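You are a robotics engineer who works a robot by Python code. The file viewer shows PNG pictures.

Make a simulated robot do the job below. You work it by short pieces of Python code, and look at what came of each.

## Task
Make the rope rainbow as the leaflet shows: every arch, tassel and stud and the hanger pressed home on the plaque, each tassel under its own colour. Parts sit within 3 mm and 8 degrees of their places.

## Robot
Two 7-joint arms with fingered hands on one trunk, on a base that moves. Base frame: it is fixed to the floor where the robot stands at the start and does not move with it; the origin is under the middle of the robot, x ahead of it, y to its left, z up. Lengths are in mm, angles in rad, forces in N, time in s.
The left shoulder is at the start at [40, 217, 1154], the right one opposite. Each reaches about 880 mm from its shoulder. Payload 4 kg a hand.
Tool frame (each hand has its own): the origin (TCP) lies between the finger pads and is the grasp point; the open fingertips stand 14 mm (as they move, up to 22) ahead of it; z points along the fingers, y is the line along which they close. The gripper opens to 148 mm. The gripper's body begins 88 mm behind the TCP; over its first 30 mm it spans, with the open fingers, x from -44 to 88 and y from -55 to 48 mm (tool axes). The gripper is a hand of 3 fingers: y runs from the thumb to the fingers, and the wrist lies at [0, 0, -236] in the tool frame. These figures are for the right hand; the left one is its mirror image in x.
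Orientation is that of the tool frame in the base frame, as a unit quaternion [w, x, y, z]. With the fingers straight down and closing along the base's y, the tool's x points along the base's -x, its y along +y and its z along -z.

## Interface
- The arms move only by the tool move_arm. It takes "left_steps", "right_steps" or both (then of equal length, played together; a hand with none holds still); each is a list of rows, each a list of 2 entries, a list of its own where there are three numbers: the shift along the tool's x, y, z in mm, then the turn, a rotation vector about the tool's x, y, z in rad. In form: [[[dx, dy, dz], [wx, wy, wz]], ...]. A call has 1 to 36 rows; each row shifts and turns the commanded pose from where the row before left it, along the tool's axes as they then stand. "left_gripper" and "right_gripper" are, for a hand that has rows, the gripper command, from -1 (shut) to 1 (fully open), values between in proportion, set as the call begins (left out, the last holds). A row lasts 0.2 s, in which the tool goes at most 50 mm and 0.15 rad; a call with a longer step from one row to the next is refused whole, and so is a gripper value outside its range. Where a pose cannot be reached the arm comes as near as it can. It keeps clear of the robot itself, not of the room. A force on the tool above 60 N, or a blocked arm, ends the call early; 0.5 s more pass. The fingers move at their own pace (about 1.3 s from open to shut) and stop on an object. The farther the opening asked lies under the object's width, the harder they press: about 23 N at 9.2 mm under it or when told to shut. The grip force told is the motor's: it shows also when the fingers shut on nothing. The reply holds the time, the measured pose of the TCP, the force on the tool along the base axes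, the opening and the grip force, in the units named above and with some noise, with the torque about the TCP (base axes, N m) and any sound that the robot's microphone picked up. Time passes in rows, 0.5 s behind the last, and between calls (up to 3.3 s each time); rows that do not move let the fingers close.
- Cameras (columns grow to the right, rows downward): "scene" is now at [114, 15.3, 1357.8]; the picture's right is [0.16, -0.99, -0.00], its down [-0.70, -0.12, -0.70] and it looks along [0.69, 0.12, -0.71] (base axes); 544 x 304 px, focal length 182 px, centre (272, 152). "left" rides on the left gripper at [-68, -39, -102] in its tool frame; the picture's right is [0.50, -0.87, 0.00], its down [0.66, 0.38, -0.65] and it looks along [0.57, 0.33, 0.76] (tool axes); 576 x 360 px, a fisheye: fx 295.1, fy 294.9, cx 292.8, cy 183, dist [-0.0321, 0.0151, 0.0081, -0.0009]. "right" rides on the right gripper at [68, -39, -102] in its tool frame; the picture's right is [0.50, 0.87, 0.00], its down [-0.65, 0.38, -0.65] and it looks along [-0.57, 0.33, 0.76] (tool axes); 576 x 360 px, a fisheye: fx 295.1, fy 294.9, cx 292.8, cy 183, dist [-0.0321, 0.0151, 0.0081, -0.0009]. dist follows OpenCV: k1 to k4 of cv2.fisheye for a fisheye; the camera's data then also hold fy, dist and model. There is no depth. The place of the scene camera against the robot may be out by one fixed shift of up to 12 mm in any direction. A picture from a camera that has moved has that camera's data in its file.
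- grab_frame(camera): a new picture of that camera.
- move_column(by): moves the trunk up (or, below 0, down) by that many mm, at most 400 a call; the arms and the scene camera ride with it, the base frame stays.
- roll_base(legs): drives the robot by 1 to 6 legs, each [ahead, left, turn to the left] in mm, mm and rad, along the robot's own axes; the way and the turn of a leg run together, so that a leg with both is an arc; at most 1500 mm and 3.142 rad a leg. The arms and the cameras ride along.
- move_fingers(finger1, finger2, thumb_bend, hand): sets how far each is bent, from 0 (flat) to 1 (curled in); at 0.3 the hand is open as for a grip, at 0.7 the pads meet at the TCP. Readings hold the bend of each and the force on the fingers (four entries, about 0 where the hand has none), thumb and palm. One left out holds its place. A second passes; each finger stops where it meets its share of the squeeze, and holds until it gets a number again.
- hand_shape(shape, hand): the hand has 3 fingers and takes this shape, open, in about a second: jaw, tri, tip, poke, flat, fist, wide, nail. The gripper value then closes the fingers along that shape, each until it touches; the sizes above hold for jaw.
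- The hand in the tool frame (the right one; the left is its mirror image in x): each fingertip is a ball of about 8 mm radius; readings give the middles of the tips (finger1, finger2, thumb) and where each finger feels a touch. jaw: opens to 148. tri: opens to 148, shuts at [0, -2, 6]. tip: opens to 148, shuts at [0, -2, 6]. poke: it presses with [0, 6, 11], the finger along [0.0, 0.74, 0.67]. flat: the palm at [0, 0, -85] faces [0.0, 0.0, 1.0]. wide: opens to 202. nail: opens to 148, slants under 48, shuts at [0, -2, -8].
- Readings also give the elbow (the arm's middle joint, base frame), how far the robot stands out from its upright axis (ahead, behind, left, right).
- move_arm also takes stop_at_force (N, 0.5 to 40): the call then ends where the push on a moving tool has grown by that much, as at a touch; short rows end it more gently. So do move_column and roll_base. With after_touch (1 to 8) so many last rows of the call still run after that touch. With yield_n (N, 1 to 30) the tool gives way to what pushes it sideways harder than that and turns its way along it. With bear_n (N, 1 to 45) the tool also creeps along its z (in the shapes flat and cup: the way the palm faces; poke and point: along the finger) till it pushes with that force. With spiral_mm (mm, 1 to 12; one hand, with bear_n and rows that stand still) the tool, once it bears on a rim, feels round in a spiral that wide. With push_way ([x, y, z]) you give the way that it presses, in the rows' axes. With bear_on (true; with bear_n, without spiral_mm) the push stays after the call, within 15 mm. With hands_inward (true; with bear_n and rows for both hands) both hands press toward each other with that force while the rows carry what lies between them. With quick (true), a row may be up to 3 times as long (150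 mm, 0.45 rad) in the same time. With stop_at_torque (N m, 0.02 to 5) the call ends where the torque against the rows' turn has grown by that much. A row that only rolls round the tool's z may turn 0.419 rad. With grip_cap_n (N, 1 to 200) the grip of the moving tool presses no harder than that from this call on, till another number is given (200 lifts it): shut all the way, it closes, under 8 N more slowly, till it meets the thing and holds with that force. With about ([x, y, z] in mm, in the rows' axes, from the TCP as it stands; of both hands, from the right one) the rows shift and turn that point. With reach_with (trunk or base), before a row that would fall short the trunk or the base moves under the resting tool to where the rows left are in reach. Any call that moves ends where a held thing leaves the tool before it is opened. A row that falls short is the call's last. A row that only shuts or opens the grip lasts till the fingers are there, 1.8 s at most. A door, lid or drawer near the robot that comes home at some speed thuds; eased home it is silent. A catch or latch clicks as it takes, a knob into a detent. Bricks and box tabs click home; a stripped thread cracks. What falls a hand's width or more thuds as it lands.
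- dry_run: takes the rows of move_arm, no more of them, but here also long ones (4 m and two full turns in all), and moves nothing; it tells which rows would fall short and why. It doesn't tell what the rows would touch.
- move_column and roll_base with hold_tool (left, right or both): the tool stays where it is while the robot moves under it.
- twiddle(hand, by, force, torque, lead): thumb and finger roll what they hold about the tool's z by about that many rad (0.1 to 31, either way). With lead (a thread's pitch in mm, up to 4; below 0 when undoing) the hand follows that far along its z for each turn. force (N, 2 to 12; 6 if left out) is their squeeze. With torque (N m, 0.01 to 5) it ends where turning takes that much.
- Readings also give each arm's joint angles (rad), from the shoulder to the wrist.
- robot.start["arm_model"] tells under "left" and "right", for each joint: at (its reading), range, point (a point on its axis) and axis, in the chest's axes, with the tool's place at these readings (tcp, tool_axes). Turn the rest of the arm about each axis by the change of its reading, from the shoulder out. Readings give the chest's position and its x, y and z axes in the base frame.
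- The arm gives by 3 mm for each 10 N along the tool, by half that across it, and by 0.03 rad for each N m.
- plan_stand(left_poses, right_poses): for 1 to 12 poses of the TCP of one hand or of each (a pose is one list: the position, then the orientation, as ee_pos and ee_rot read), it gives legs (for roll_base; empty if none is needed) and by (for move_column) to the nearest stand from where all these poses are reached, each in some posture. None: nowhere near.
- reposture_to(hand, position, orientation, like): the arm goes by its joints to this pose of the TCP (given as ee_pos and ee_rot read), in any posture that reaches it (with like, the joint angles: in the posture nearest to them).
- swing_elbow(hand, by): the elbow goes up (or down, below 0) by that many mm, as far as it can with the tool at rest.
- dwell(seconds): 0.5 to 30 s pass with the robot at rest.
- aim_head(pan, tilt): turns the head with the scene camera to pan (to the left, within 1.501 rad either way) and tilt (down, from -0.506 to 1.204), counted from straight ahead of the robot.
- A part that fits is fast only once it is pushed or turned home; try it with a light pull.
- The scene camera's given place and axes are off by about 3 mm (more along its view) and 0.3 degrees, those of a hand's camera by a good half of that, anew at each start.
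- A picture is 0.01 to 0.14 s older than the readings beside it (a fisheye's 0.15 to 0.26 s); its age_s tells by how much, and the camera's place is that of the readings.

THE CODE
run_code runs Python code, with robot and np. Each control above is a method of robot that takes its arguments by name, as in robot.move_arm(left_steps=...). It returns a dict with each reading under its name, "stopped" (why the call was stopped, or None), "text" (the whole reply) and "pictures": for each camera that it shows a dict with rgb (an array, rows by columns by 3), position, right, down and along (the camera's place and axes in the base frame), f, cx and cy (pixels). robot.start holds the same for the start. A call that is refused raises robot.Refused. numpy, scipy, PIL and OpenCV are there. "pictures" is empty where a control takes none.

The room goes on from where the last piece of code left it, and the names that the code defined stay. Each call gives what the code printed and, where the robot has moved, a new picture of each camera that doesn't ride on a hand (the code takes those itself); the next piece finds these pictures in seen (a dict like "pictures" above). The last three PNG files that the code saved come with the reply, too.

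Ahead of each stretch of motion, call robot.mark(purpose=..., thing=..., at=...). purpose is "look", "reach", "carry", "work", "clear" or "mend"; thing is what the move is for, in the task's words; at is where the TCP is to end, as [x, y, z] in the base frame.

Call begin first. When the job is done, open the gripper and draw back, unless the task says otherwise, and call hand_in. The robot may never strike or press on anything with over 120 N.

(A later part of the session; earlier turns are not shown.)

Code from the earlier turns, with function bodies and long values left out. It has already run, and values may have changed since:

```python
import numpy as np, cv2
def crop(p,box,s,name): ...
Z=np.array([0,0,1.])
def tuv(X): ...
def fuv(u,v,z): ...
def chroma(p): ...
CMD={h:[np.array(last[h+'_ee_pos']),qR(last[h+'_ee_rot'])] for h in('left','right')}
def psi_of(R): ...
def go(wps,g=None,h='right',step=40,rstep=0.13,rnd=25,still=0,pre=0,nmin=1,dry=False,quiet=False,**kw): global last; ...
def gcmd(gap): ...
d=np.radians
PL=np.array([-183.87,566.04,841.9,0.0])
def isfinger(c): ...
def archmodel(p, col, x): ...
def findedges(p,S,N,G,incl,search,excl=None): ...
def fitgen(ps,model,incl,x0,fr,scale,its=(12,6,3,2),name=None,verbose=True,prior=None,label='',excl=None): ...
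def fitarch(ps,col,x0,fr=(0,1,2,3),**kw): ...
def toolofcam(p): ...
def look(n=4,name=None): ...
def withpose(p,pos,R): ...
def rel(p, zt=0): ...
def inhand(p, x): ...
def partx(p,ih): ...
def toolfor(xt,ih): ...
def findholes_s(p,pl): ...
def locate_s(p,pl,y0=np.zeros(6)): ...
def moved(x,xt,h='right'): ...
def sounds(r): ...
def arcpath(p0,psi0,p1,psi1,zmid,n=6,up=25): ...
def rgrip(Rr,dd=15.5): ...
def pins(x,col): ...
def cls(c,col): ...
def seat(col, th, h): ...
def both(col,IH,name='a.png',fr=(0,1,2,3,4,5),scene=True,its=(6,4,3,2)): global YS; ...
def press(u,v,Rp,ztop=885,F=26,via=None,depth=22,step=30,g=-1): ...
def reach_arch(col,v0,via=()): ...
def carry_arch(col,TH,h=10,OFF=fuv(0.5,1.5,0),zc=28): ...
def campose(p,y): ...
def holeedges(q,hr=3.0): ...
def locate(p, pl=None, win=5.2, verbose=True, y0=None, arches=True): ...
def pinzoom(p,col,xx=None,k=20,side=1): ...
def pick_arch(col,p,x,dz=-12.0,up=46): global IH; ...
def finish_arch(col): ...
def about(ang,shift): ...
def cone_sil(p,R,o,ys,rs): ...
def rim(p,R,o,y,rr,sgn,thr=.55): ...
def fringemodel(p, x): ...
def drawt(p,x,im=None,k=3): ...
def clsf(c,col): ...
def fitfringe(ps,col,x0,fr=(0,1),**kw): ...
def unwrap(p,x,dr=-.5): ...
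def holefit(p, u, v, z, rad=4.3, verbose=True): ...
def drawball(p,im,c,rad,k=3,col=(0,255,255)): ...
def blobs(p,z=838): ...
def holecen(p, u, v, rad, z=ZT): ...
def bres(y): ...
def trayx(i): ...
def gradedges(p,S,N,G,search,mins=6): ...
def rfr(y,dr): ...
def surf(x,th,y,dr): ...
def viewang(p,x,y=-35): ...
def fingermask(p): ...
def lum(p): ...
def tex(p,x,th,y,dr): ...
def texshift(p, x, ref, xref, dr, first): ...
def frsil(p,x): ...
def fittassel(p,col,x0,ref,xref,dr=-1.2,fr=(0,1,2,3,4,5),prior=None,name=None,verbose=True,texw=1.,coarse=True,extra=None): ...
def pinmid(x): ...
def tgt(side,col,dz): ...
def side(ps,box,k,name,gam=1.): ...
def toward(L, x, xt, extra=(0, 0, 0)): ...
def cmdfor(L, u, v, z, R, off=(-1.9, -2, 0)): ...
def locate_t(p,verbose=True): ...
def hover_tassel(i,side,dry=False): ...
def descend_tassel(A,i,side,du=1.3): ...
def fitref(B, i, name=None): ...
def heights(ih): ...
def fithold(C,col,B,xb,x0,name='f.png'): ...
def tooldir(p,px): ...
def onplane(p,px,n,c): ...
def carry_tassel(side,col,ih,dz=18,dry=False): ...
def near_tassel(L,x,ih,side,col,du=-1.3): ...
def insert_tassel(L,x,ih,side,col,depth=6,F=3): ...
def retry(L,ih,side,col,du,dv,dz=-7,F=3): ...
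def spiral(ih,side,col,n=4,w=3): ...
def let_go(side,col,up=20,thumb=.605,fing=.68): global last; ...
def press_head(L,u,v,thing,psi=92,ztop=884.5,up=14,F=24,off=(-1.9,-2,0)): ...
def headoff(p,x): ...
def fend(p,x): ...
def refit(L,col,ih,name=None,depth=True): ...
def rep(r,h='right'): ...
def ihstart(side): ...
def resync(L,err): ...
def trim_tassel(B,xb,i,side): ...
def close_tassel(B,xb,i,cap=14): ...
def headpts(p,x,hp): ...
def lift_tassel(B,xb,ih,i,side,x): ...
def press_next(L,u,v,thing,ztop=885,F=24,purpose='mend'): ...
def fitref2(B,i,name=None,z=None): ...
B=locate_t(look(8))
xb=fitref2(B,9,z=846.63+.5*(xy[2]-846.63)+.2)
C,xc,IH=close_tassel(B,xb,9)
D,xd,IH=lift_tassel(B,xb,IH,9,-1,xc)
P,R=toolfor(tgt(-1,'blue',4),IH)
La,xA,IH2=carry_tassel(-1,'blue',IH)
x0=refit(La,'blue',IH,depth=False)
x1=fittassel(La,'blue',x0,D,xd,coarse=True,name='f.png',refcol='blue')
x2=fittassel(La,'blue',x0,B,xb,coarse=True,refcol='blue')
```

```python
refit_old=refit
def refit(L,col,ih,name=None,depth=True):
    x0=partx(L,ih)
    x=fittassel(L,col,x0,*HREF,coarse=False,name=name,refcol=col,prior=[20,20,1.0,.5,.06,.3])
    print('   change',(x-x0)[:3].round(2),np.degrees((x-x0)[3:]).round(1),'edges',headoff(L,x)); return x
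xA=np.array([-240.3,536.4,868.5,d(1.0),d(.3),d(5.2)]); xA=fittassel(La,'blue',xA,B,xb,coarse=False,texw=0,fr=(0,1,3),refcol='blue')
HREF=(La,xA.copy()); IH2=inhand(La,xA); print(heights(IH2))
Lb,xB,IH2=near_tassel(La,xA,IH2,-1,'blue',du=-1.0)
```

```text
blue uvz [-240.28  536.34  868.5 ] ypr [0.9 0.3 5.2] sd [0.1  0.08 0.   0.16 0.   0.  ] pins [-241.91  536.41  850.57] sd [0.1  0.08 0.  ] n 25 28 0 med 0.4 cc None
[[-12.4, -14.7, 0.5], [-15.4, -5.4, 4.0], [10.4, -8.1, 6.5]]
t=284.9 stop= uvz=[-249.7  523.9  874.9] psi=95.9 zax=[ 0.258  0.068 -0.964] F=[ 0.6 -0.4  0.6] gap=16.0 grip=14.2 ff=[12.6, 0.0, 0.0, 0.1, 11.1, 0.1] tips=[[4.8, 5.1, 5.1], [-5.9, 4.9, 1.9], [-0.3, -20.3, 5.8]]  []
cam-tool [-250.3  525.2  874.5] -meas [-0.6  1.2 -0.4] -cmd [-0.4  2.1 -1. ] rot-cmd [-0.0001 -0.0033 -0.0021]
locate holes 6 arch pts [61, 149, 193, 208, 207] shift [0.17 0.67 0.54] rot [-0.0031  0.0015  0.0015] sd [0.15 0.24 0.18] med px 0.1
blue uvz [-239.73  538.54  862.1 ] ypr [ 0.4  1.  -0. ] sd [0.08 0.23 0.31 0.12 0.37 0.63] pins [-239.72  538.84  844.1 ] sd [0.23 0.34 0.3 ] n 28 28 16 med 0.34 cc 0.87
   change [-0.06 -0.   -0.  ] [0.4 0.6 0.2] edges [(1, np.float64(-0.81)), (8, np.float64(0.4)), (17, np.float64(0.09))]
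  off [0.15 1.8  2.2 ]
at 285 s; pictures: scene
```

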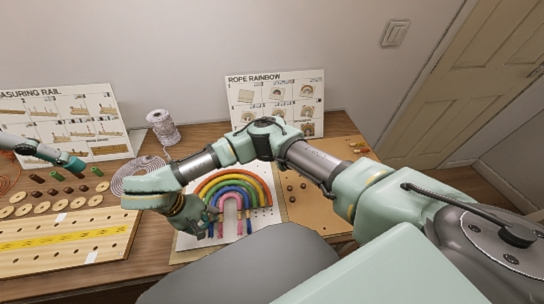

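```python
Lc,xC,IH2=insert_tassel(Lb,xB,IH2,-1,'blue',depth=4.0)
```

```text
t=286.6 stop= uvz=[-251.5  523.3  867.7] psi=95.7 zax=[ 0.256  0.047 -0.965] F=[ 1.1 -0.  -0.2] gap=16.6 grip=14.6 ff=[14.1, 0.1, 0.0, 0.0, 12.3, 0.0] tips=[[4.8, 5.1, 5.1], [-5.9, 4.9, 1.9], [0.2, -18.7, 5.0]]  []
cam-tool [-250.   524.4  869. ] -meas [1.4 1.1 1.3] -cmd [ 0.1  2.6 -0.5] rot-cmd [-0.001  -0.0047 -0.0031]
locate holes 8 arch pts [69, 156, 194, 206, 187] shift [-0.89 -0.07  0.38] rot [-0.002   0.0025  0.0002] sd [0.12 0.23 0.16] med px 0.1
blue uvz [-240.84  536.51  856.81] ypr [ 0.5  0.3 -1.3] sd [0.08 0.25 0.34 0.12 0.38 0.64] pins [-240.44  536.61  838.81] sd [0.22 0.36 0.34] n 25 28 17 med 0.32 cc 0.84
   change [-0.44 -0.34  0.53] [ 0.6  0.3 -1.2] edges [(1, np.float64(0.5)), (7, np.float64(0.71)), (18, np.float64(0.02))]
  off [-0.57 -0.43 -3.09]
at 287 s; pictures: scene, f.png
```

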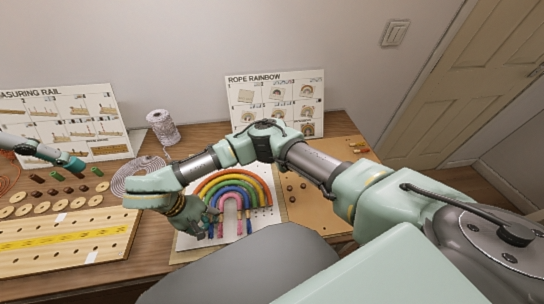

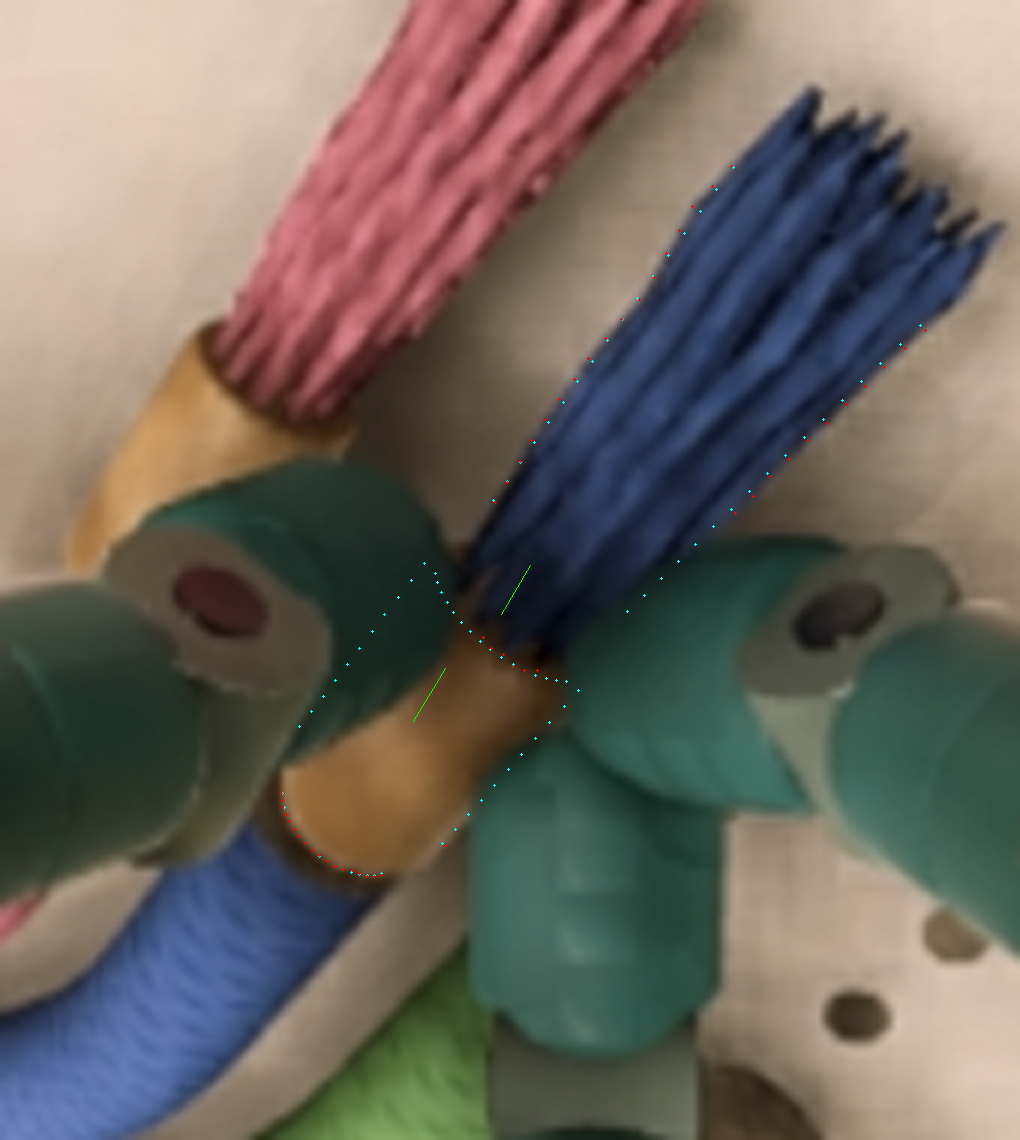

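```python
c,R=CMD['right']; r=go([(c-Z*1.2+fuv(.3,0,0),R)],step=1.5,stop_at_force=3,still=0)
if r['stopped']: CMD['right'][1]=R
print(r['right_bend'])
let_go(-1,'blue',thumb=.605,fing=.69)
Le=locate(look(6)); x=refit_old(Le,'blue',inhand(Le,tgt(-1,'blue',1.5)),'f.png',depth=False)
```

```text
t=287.2 stop= uvz=[-250.7  522.6  866.5] psi=95.7 zax=[ 0.256  0.047 -0.965] F=[-0.4  0.1  0.3] gap=16.6 grip=14.2 ff=[13.9, 0.1, 0.0, 0.0, 11.9, 0.0] tips=[[4.8, 5.1, 5.1], [-5.9, 4.9, 1.9], [0.2, -18.7, 5.0]]  []
[0.71, 0.71, 0.63]
t=288.3 stop= uvz=[-250.4  522.5  866.5] psi=95.7 zax=[ 0.256  0.047 -0.965] F=[-0.6 -0.4  0.1] gap=17.0 grip=0.1 ff=[0.2, 0.0, 0.1, 0.1, 0.0, 0.0] tips=[[8.3, 5.1, 5.5], [-8.3, 5.3, 5.9], [0.1, -26.1, 6.2]]  []
cam-tool [-249.5  524.8  867.2] -meas [1.  2.3 0.7] -cmd [ 0.4  3.  -1.1] rot-cmd [-0.0006 -0.004  -0.004 ]
locate holes 7 arch pts [68, 165, 189, 199, 181] shift [-1.04 -0.5   0.76] rot [-0.0029  0.0019  0.0009] sd [0.14 0.24 0.17] med px 0.11
blue uvz [-238.39  535.94  851.4 ] ypr [0. 0. 0.] change [ 1.48 -1.1   0.  ] 0.03 edges [(5, np.float64(0.11)), (12, np.float64(-0.12)), (18, np.float64(0.04))]
at 288 s; pictures: scene, f.png
```

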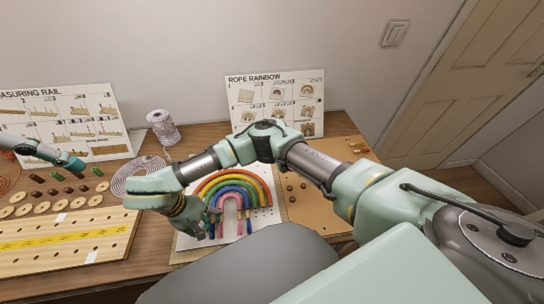

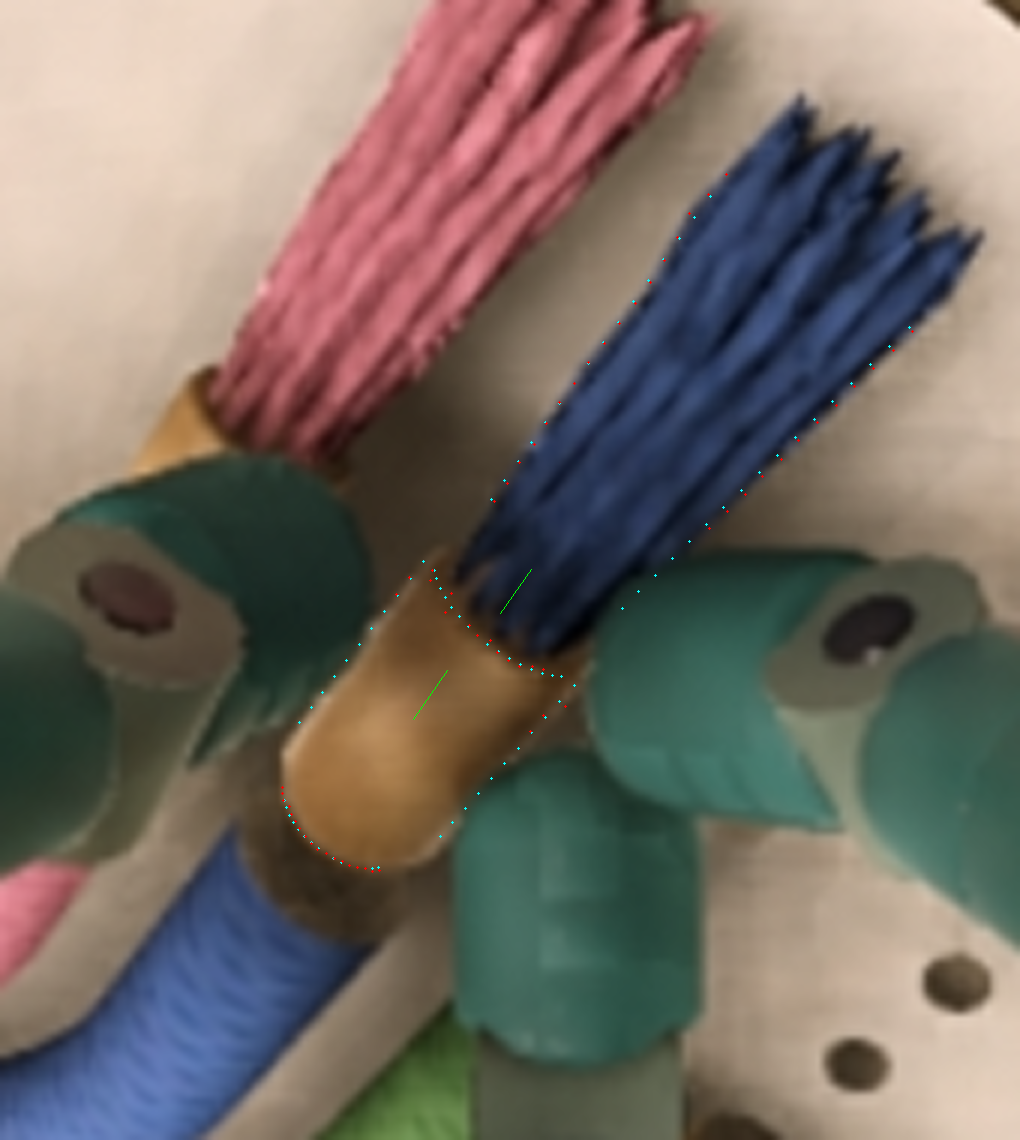

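```python
r=press_head(Le,PL[0]-56+.4,PL[1]-29,'blue tassel',psi=94)
```

```text
pressed at [-242.4  534.5  876.8] F [-0.6  0.7  1.7] True [] ['heard: snap'] t 292.2
at 292 s; pictures: scene
```

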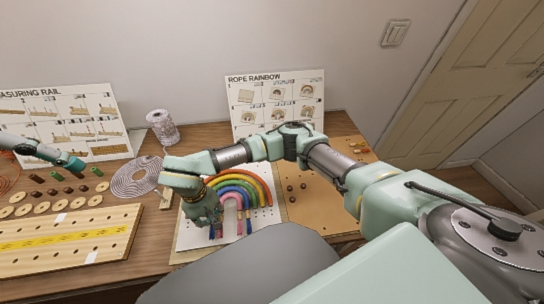

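```python
def ihstart(side):
    rho,za=(d(7),14.8) if side<0 else (d(-9),14.0)
    by=np.array([-1.,0,0]); bz=np.array([0,-np.sin(rho),-np.cos(rho)]); return np.array([-7.8,-6.2,za]),np.c_[np.cross(by,bz),by,bz]
hover_tassel(0,1,dry=True)
P,R=toolfor(trayx(0),ihstart(1)); print(tuv(P),tuv(R[:,2]))
```

```text
18 every row is in reach
right fingertips at the last pose, as now bent (base frame): [[545.0, -210.0, 880.0], [542.0, -201.0, 880.0], [552.0, -203.0, 880.0]]
[359.04312272 458.89280723 861.42881931] [-0.00027303 -0.15643423 -0.98768834]
at 292 s; pictures: scene
```

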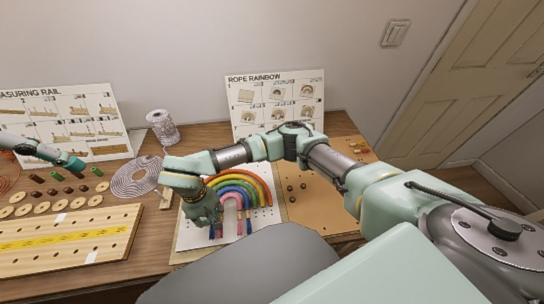

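```python
def ihstart(side):
    rho,za=(d(7),15.2) if side<0 else (d(-9),14.8)
    by=np.array([-1.,0,0]); bz=np.array([0,-np.sin(rho),-np.cos(rho)]); return np.array([-7.8,-6.2,za]),np.c_[np.cross(by,bz),by,bz]
r=hover_tassel(0,1)
A=locate_t(look(6,'a.png'))
for i in (0,1):
    x=fitref(A,i,'f.png' if i==0 else None); print((x-trayx(i))[:3].round(2))
```

```text
t=296.8 stop= uvz=[361.  457.  885.2] psi=179.8 zax=[-0.003 -0.162 -0.987] F=[0.1 1.  0.3] gap=32.9 grip=0.1 ff=[0.0, 0.0, 0.1, 0.1, 0.0, 0.0] tips=[[21.6, 13.1, 5.8], [-21.6, 11.2, 6.5], [-0.1, -24.5, 6.0]]  []
cam-tool [360.8 458.2 885.7] -meas [-0.2  1.2  0.5] -cmd [ 0.8 -1.3 -0.5] rot-cmd [-0.0074  0.0042 -0.0068]
tray holes 6 shift [ 1.8   1.55 -0.3 ] sd [0.2  0.11 0.32] rms px 0.05
green uvz [351.85 463.44 847.27] ypr [89.9  0.   0. ] sd [0.42 0.34 0.71 0.2  0.   0.  ] pins [351.85 463.44 829.27] sd [0.42 0.34 0.71] n 38 34 0 med 0.71 cc None
[0.6  0.6  0.64]
orange uvz [351.52 502.43 846.79] ypr [90.8  0.   0. ] sd [0.24 0.11 0.42 0.22 0.   0.  ] pins [351.52 502.43 828.79] sd [0.24 0.11 0.42] n 30 23 0 med 0.4 cc None
[ 0.27 -0.41  0.16]
at 297 s; pictures: scene, a.png, f.png
```

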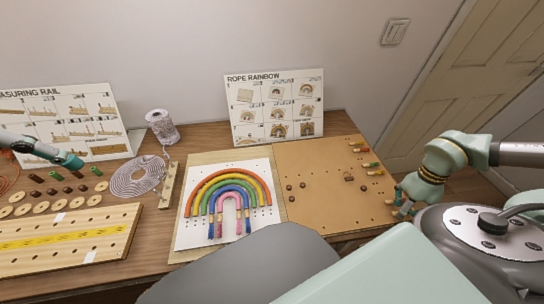

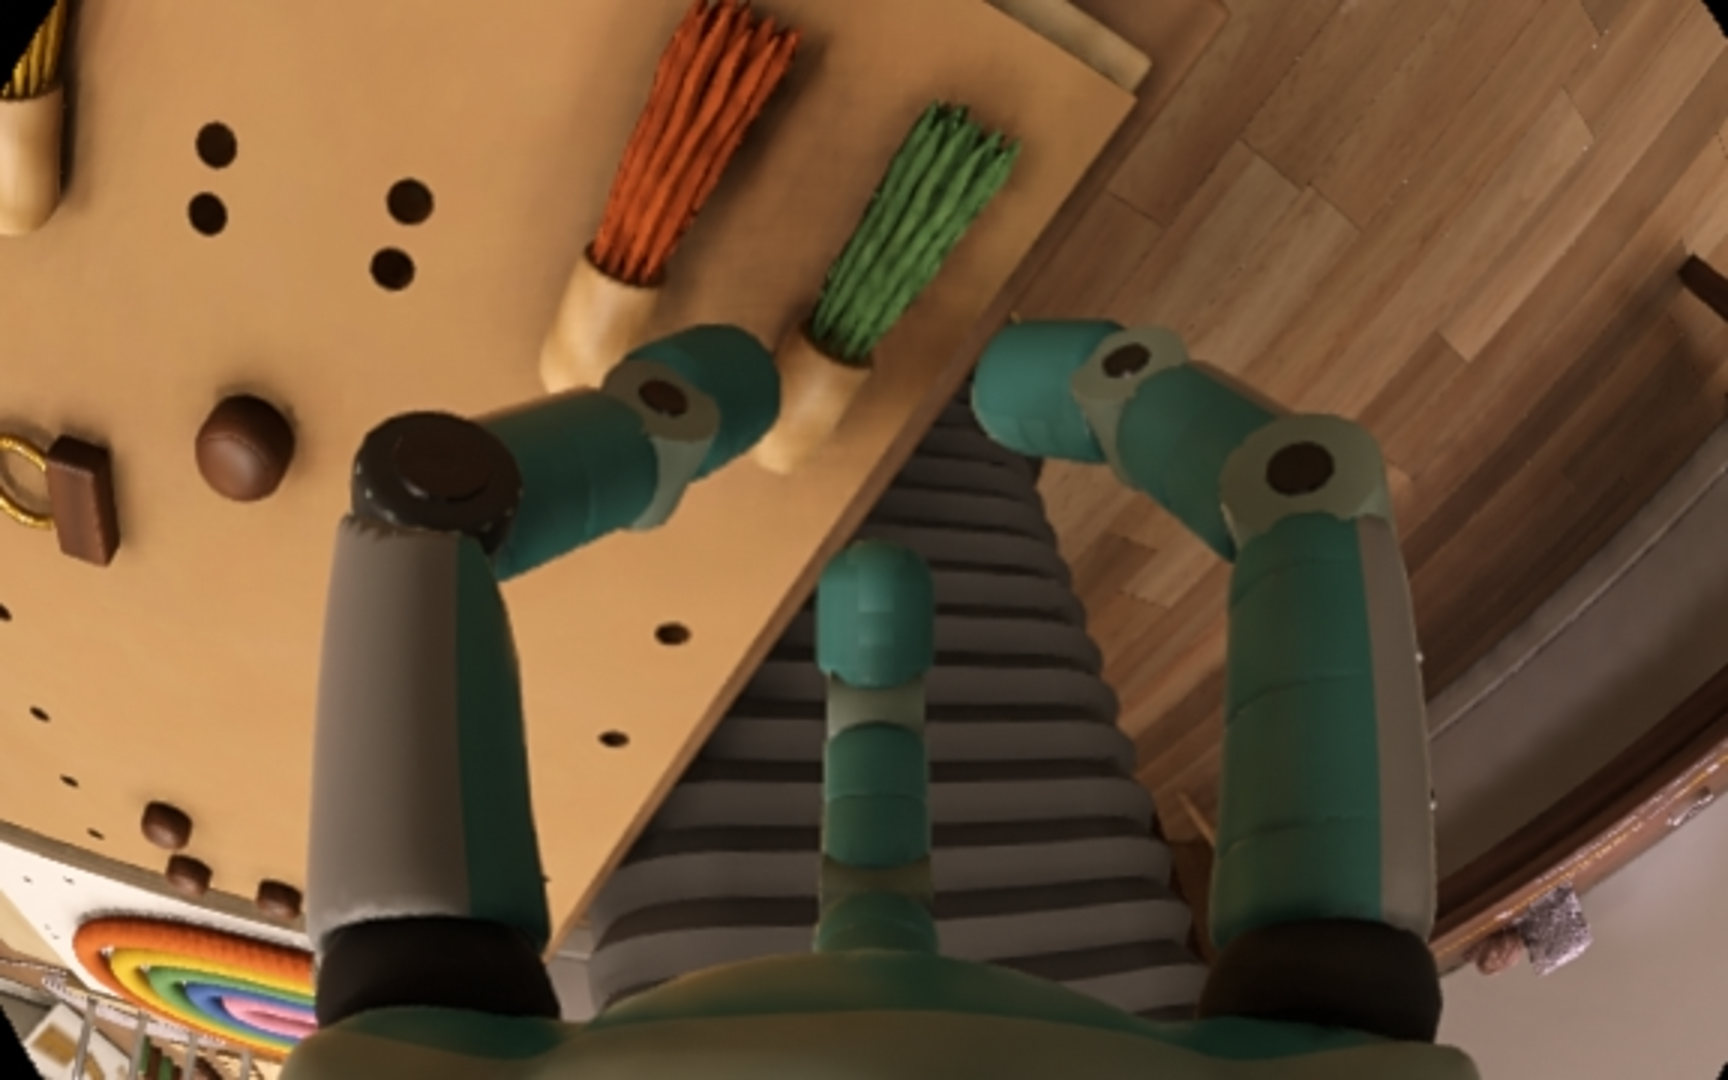

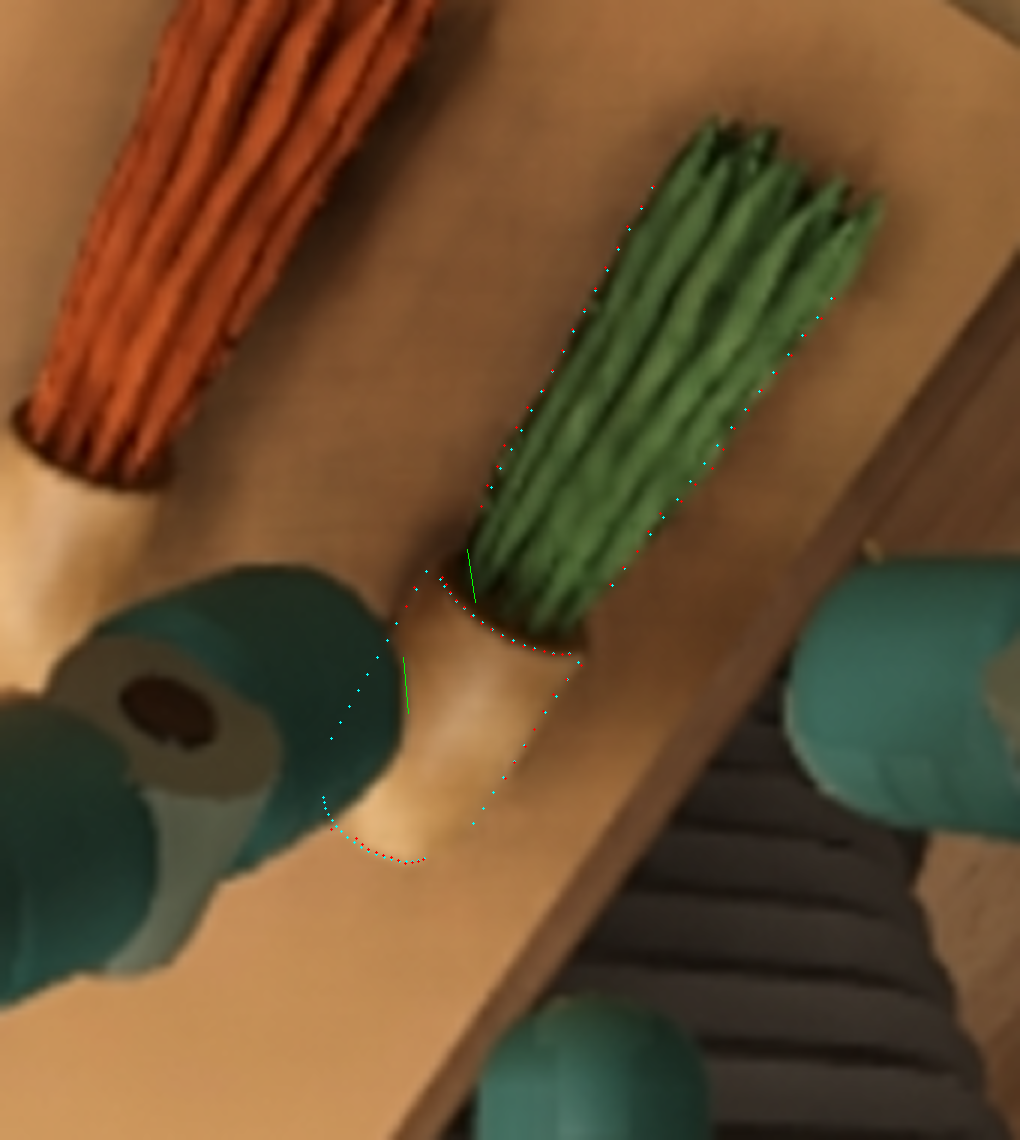

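```python
B,xb=descend_tassel(A,0,1,du=0.5)
xb=fitref2(B,0,'f.png'); print('in hand',inhand(B,xb)[0].round(2))
```

```text
t=298.5 stop= uvz=[358.7 457.1 861.8] psi=180.2 zax=[ 0.009 -0.157 -0.988] F=[0.3 0.5 1. ] gap=33.3 grip=0.0 ff=[0.0, 0.0, 0.1, 0.0, 0.7, 0.0] tips=[[21.6, 13.1, 5.8], [-21.6, 11.2, 6.5], [-0.1, -24.5, 6.0]]  []
cam-tool [358.1 456.8 863. ] -meas [-0.6 -0.2  1.2] -cmd [ 1.1 -2.   0.1] rot-cmd [-0.008  -0.0003  0.0011]
tray holes 4 shift [-0.06  1.96 -0.73] sd [0.26 0.21 0.34] rms px 0.01
green uvz [351.62 463.02 846.82] ypr [90.1  0.   0. ] sd [0.22 0.17 0.3  0.14 0.   0.  ] pins [351.62 463.02 828.82] sd [0.22 0.17 0.3 ] n 49 34 0 med 0.52 cc None
in hand [-6.45 -6.59 14.59] want [-7.8 -6.2 14.8]
green uvz [351.49 462.94 846.63] ypr [90.  0.  0.] sd [0.05 0.07 0.   0.14 0.   0.  ] pins [351.49 462.94 828.63] sd [0.05 0.07 0.  ] n 50 34 0 med 0.52 cc None
in hand [-6.58 -6.54 14.79]
at 299 s; pictures: scene, f.png
```

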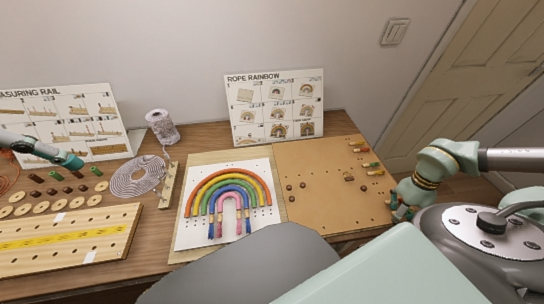

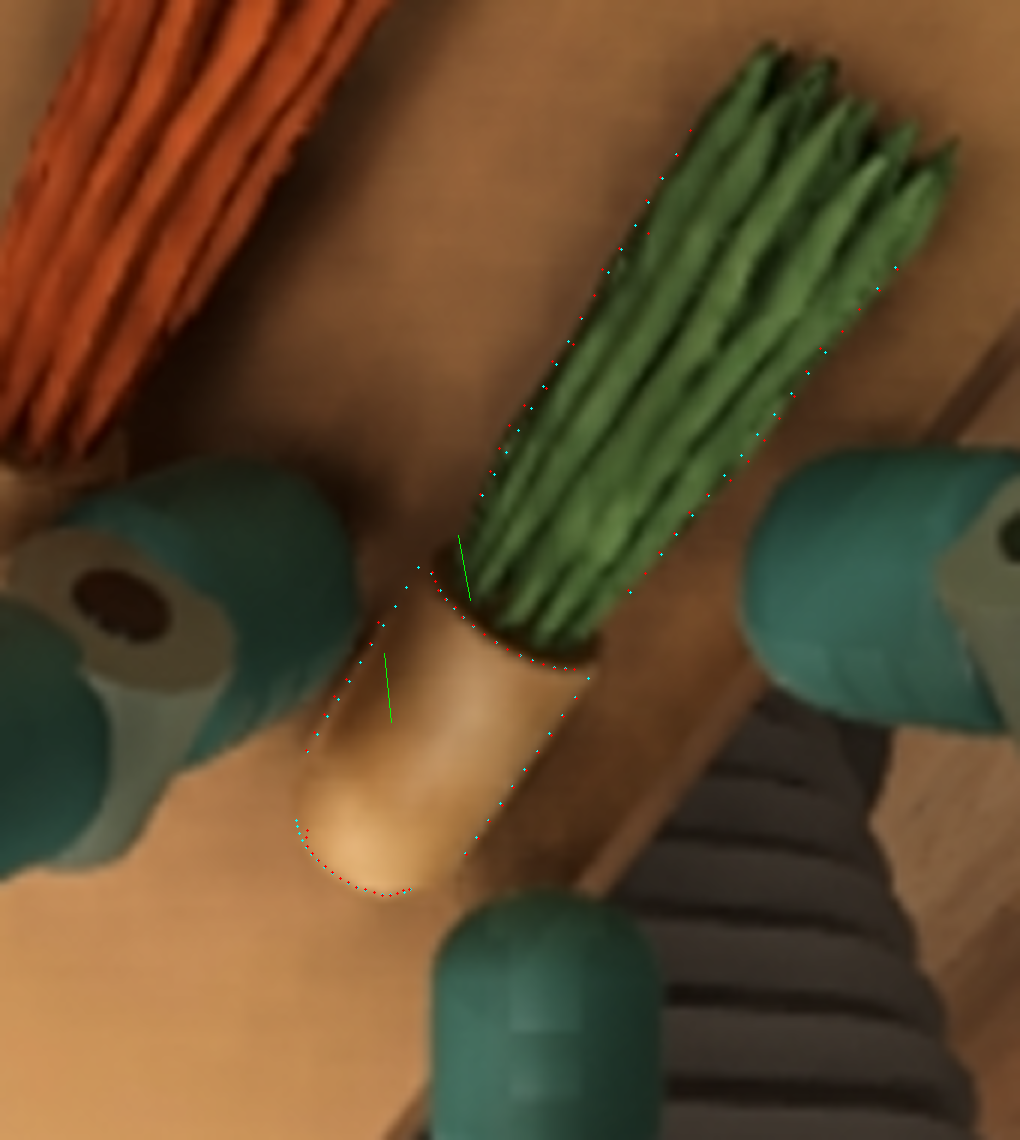

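```python
C,xc,IH=close_tassel(B,xb,0)
```

```text
t=300.3 stop= uvz=[358.7 456.9 862. ] psi=180.2 zax=[ 0.009 -0.157 -0.988] F=[-0.2 -1.4  1.3] gap=12.5 grip=14.0 ff=[12.8, 0.1, 0.1, 0.0, 14.2, 0.0] tips=[[6.9, 6.1, 4.7], [-5.0, 5.8, 5.6], [-0.2, -19.3, 6.1]]  []
[[3.9, 2.5, 6.3], None, [0.1, -14.5, 6.8]] [0.7, 0.71, 0.64]
cam-tool [358.  456.7 863.3] -meas [-0.7 -0.1  1.3] -cmd [ 1.  -2.1  0.3] rot-cmd [-0.0087 -0.0002  0.0009]
tray holes 4 shift [-0.12  1.84 -0.84] sd [0.26 0.21 0.34] rms px 0.02
coarse roll [ 0.87 -4.5 ]
green uvz [351.37 462.78 846.99] ypr [88.1 -0.7 -4.3] sd [0.26 0.17 0.34 0.23 0.37 0.78] pins [351.65 464.12 829.04] sd [0.35 0.33 0.34] n 30 28 18 med 0.41 cc 0.87
in hand [-6.5  -6.58 14.55] tips [[-12.2, -12.0, 6.9], [-12.5, -0.1, 6.0], [11.9, -4.0, -0.3]]
at 300 s; pictures: scene, f.png
```

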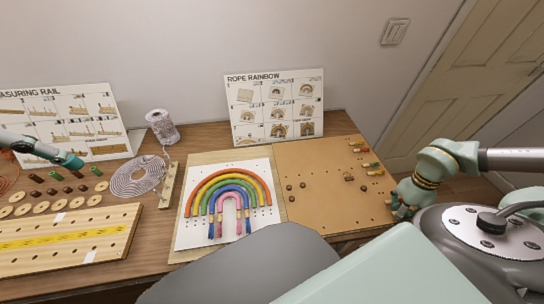

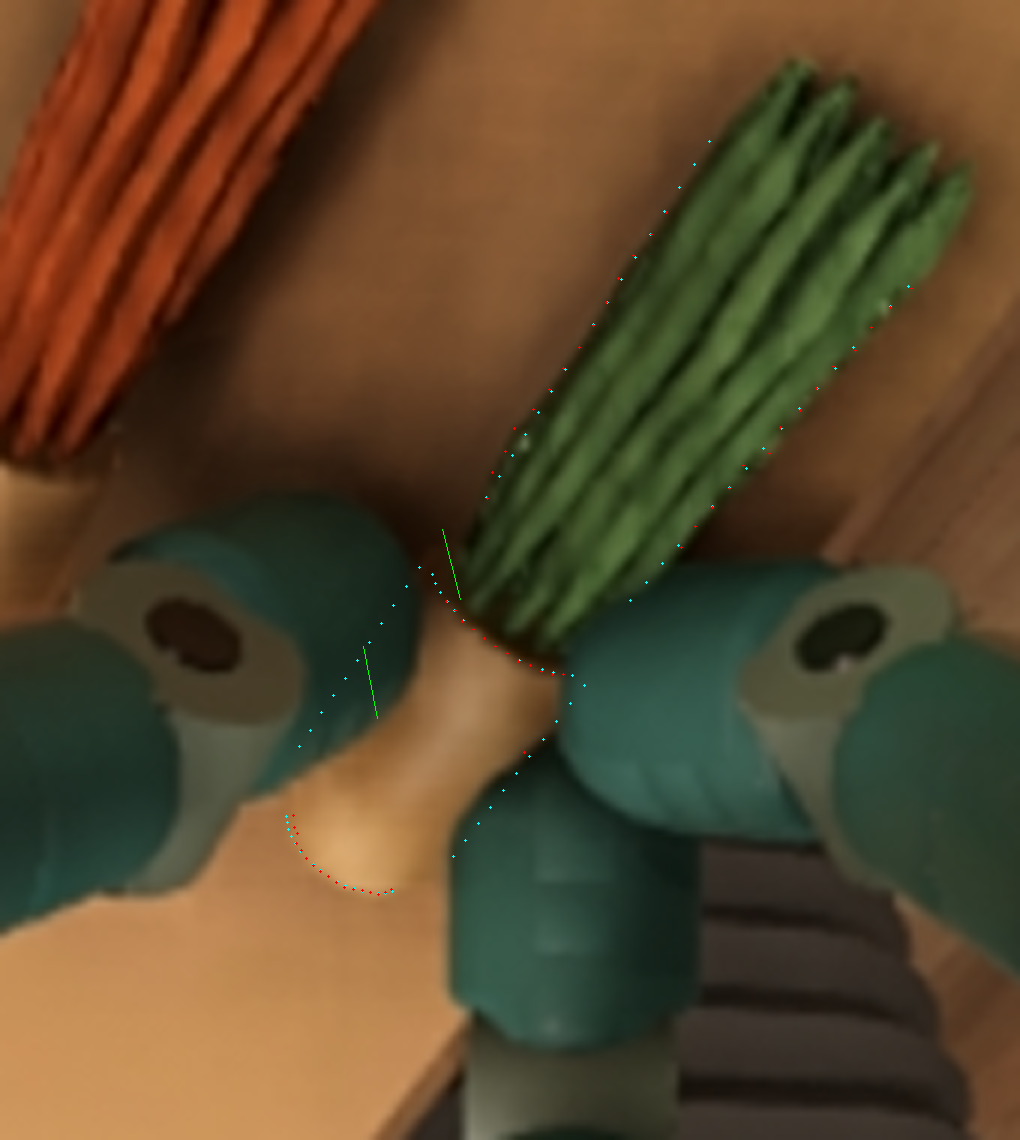

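```python
D,xd,IH=lift_tassel(B,xb,IH,0,1,xc)
P,R=toolfor(tgt(1,'green',4),IH); print(tuv(P),tuv(R[:,2]).round(3),np.degrees(psi_of(R)))
carry_tassel(1,'green',IH,dry=True)
```

```text
t=301.9 stop= uvz=[358.7 455.5 877. ] psi=180.2 zax=[ 0.009 -0.157 -0.988] F=[-0.1  0.7  0. ] gap=12.4 grip=14.0 ff=[0.0, 0.1, 0.0, 0.1, 13.7, 0.0] tips=[[6.9, 6.1, 4.7], [-3.9, 6.3, 6.5], [-0.2, -19.3, 6.1]]  []
[None, None, [0.4, -13.5, 7.4]]
cam-tool [358.7 456.4 879. ] -meas [0.1 0.9 2. ] -cmd [ 1.8 -1.8  1.1] rot-cmd [-0.009   0.0007 -0.002 ]
tray holes 4 shift [-1.37  0.34 -2.06] sd [0.32 0.24 0.38] rms px 0.03
coarse roll [ 0.75 -1.5 ]
green uvz [351.17 460.77 861.56] ypr [88.6  0.5 -3.8] sd [0.31 0.2  0.41 0.25 0.44 0.79] pins [351.06 461.95 843.6 ] sd [0.42 0.32 0.41] n 22 32 17 med 0.52 cc 0.83
in hand [-6.4  -6.5  14.46] tips [[-12.3, -11.7, 6.9], [-13.2, -0.9, 5.0], [11.9, -4.0, -0.2]]
[-104.81179203  530.7404762   869.51949412] [-0.222 -0.018 -0.975] 91.44339200378921
16 every row is in reach
right fingertips at the last pose, as now bent (base frame): [[462.0, 263.0, 881.0], [472.0, 267.0, 881.0], [476.0, 243.0, 874.0]]
at 302 s; pictures: scene, f.png
```

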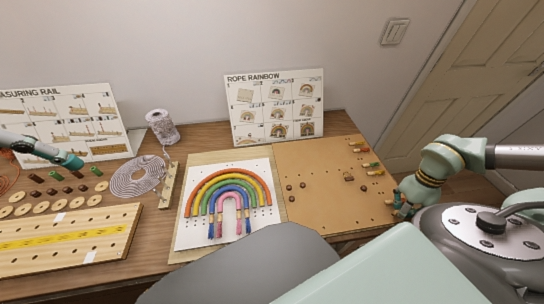

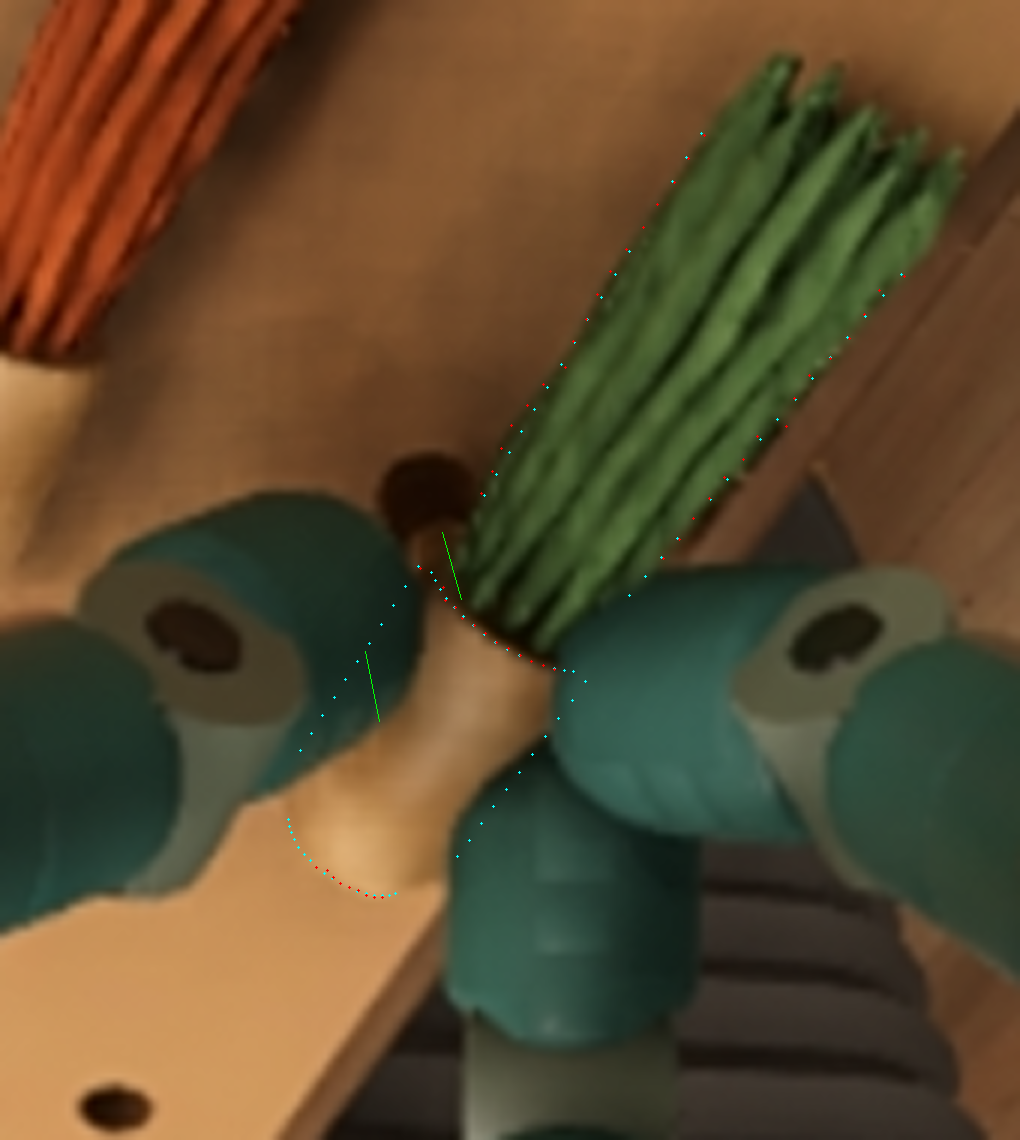

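```python
HREF=(B,xb.copy())
La,xA,IH2=carry_tassel(1,'green',IH)
print(IH2[0].round(2),IH[0].round(2),heights(IH2)); x1=fittassel(La,'green',xA,D,xd,coarse=True,refcol='green'); print('fend',fend(B,xb)[0],fend(D,xd)[0],fend(La,xA)[0])
```

```text
t=306.5 stop= uvz=[-103.7  526.9  885.3] psi=91.5 zax=[-0.224 -0.022 -0.974] F=[ 0.6 -0.5 -0.1] gap=12.2 grip=14.3 ff=[0.0, 0.0, 0.1, 0.0, 13.3, 0.0] tips=[[6.9, 6.1, 4.7], [-4.0, 6.0, 5.0], [-0.2, -19.3, 6.1]]  []
cam-tool [-102.7  529.2  883.7] -meas [ 0.9  2.2 -1.6] -cmd [ 1.6 -0.1 -0.8] rot-cmd [-0.0032  0.0047  0.0011]
locate holes 7 arch pts [74, 100, 167, 160, 115] shift [0.03 0.05 0.86] rot [0.0003 0.0018 0.0004] sd [0.17 0.14 0.37] med px 0.15
green uvz [-99.95 535.54 869.02] ypr [-0.1  1.2 -2.5] sd [0.24 0.33 0.44 0.26 0.42 0.88] pins [-99.17 535.92 851.04] sd [0.35 0.44 0.44] n 29 31 14 med 0.44 cc 0.73
   change [ 0.11  0.08 -0.05] [-0.1  1.4 -2.9] edges [(0, None), (11, np.float64(-0.05)), (19, np.float64(0.04))]
[-6.48 -6.63 14.48] [-6.4  -6.5  14.46] [[-12.0, -11.6, 7.8], [-12.3, -0.7, 7.1], [11.8, -4.0, -0.7]]
green uvz [-99.83 535.26 869.42] ypr [ 0.1  0.9 -1.3] sd [0.24 0.33 0.44 0.25 0.42 0.81] pins [-99.42 535.55 851.43] sd [0.3  0.44 0.44] n 29 31 15 med 0.37 cc 0.78
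fend -59.195205979913204 -59.23385194262957 -60.11824410684722
at 306 s; pictures: scene, f.png
```

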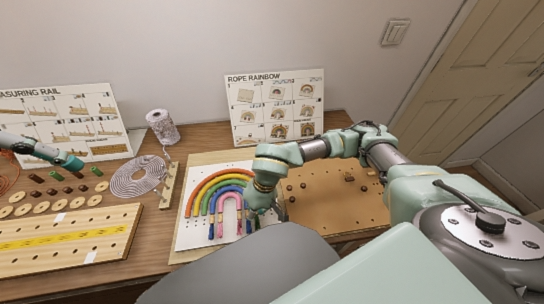

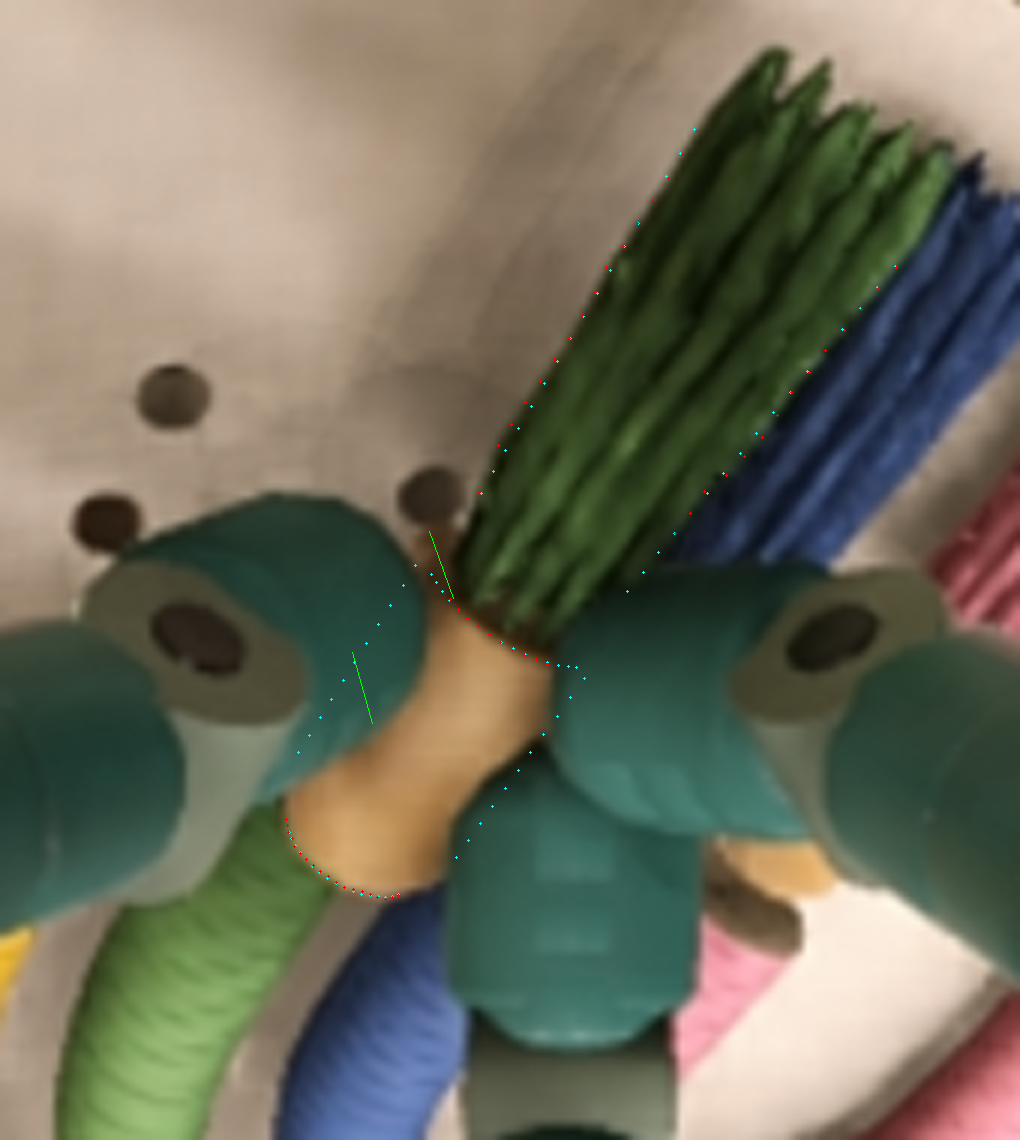

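```python
xA[5]=d(-2.0); xA[4]=d(1.0); xA=fittassel(La,'green',xA,B,xb,coarse=False,texw=0,fr=(0,1,3),refcol='green')
HREF=(La,xA.copy()); IH2=inhand(La,xA)
Lb,xB,IH2=near_tassel(La,xA,IH2,1,'green',du=-.8)
```

```text
green uvz [-99.93 535.53 869.02] ypr [ 0.  1. -2.] sd [0.1  0.06 0.   0.16 0.   0.  ] pins [-99.31 535.84 851.03] sd [0.1  0.06 0.  ] n 29 31 0 med 0.39 cc None
t=307.6 stop= uvz=[-104.4  530.7  877.5] psi=91.1 zax=[-0.254 -0.04  -0.966] F=[ 0.9 -0.1 -0.2] gap=12.2 grip=14.0 ff=[0.0, 0.0, 0.0, 0.0, 13.3, 0.0] tips=[[6.9, 6.1, 4.7], [-4.0, 6.0, 5.0], [-0.2, -19.3, 6.1]]  []
cam-tool [-103.5  531.   877.3] -meas [ 0.8  0.2 -0.2] -cmd [ 2.9 -0.  -0.9] rot-cmd [-0.0017 -0.0034 -0.0003]
locate holes 7 arch pts [79, 97, 174, 162, 109] shift [1.49 0.13 0.58] rot [0.0005 0.0044 0.0016] sd [0.17 0.14 0.4 ] med px 0.19
green uvz [-99.97 537.06 862.38] ypr [ 0.  -0.2 -0.5] sd [0.14 0.16 0.22 0.2  0.31 0.59] pins [-99.81 537.   844.38] sd [0.24 0.25 0.22] n 30 31 18 med 0.28 cc 0.9
   change [ 0.09 -0.06  0.03] [ 0.1 -0.3 -0.2] edges [(0, None), (11, np.float64(0.1)), (19, np.float64(0.04))]
  off [ 2.06 -0.04  2.48]
at 308 s; pictures: scene
```

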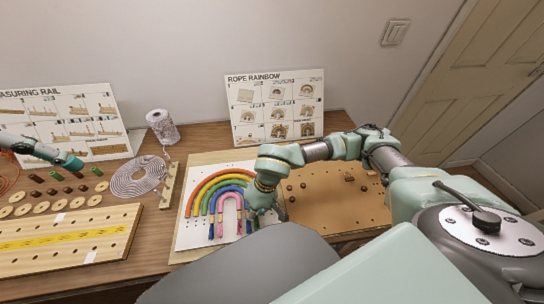

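```python
Lc,xC,IH2=insert_tassel(Lb,xB,IH2,1,'green',depth=4.0)
```

```text
t=309.5 stop=stopped in row 7 (right hand): the force on the tool changed by as muc uvz=[-107.3  527.9  875.4] psi=91.3 zax=[-0.262 -0.037 -0.964] F=[-0.3 -0.4  1. ] gap=12.2 grip=14.1 ff=[0.0, 0.0, 0.1, 0.0, 13.3, 0.0] tips=[[6.9, 6.1, 4.7], [-4.1, 5.9, 4.8], [-0.2, -19.3, 6.1]]  []
cam-tool [-105.6  530.7  875.4] -meas [1.7 2.8 0. ] -cmd [1.7 2.8 0. ] rot-cmd [-0.0052 -0.0027  0.0009]
locate holes 7 arch pts [70, 107, 180, 158, 104] shift [ 0.72  0.06 -0.08] rot [0.0011 0.0022 0.0016] sd [0.17 0.13 0.37] med px 0.2
green uvz [-102.85  536.93  859.65] ypr [ 0.1  0.2 -0.4] sd [0.15 0.17 0.23 0.21 0.32 0.62] pins [-102.72  537.    841.65] sd [0.25 0.26 0.23] n 30 29 18 med 0.31 cc 0.83
   change [-0.18  0.12 -0.06] [-0.   0.4 -0.3] edges [(0, None), (11, np.float64(0.04)), (19, np.float64(0.02))]
  off [-0.85 -0.04 -0.25]
at 310 s; pictures: scene, f.png
```

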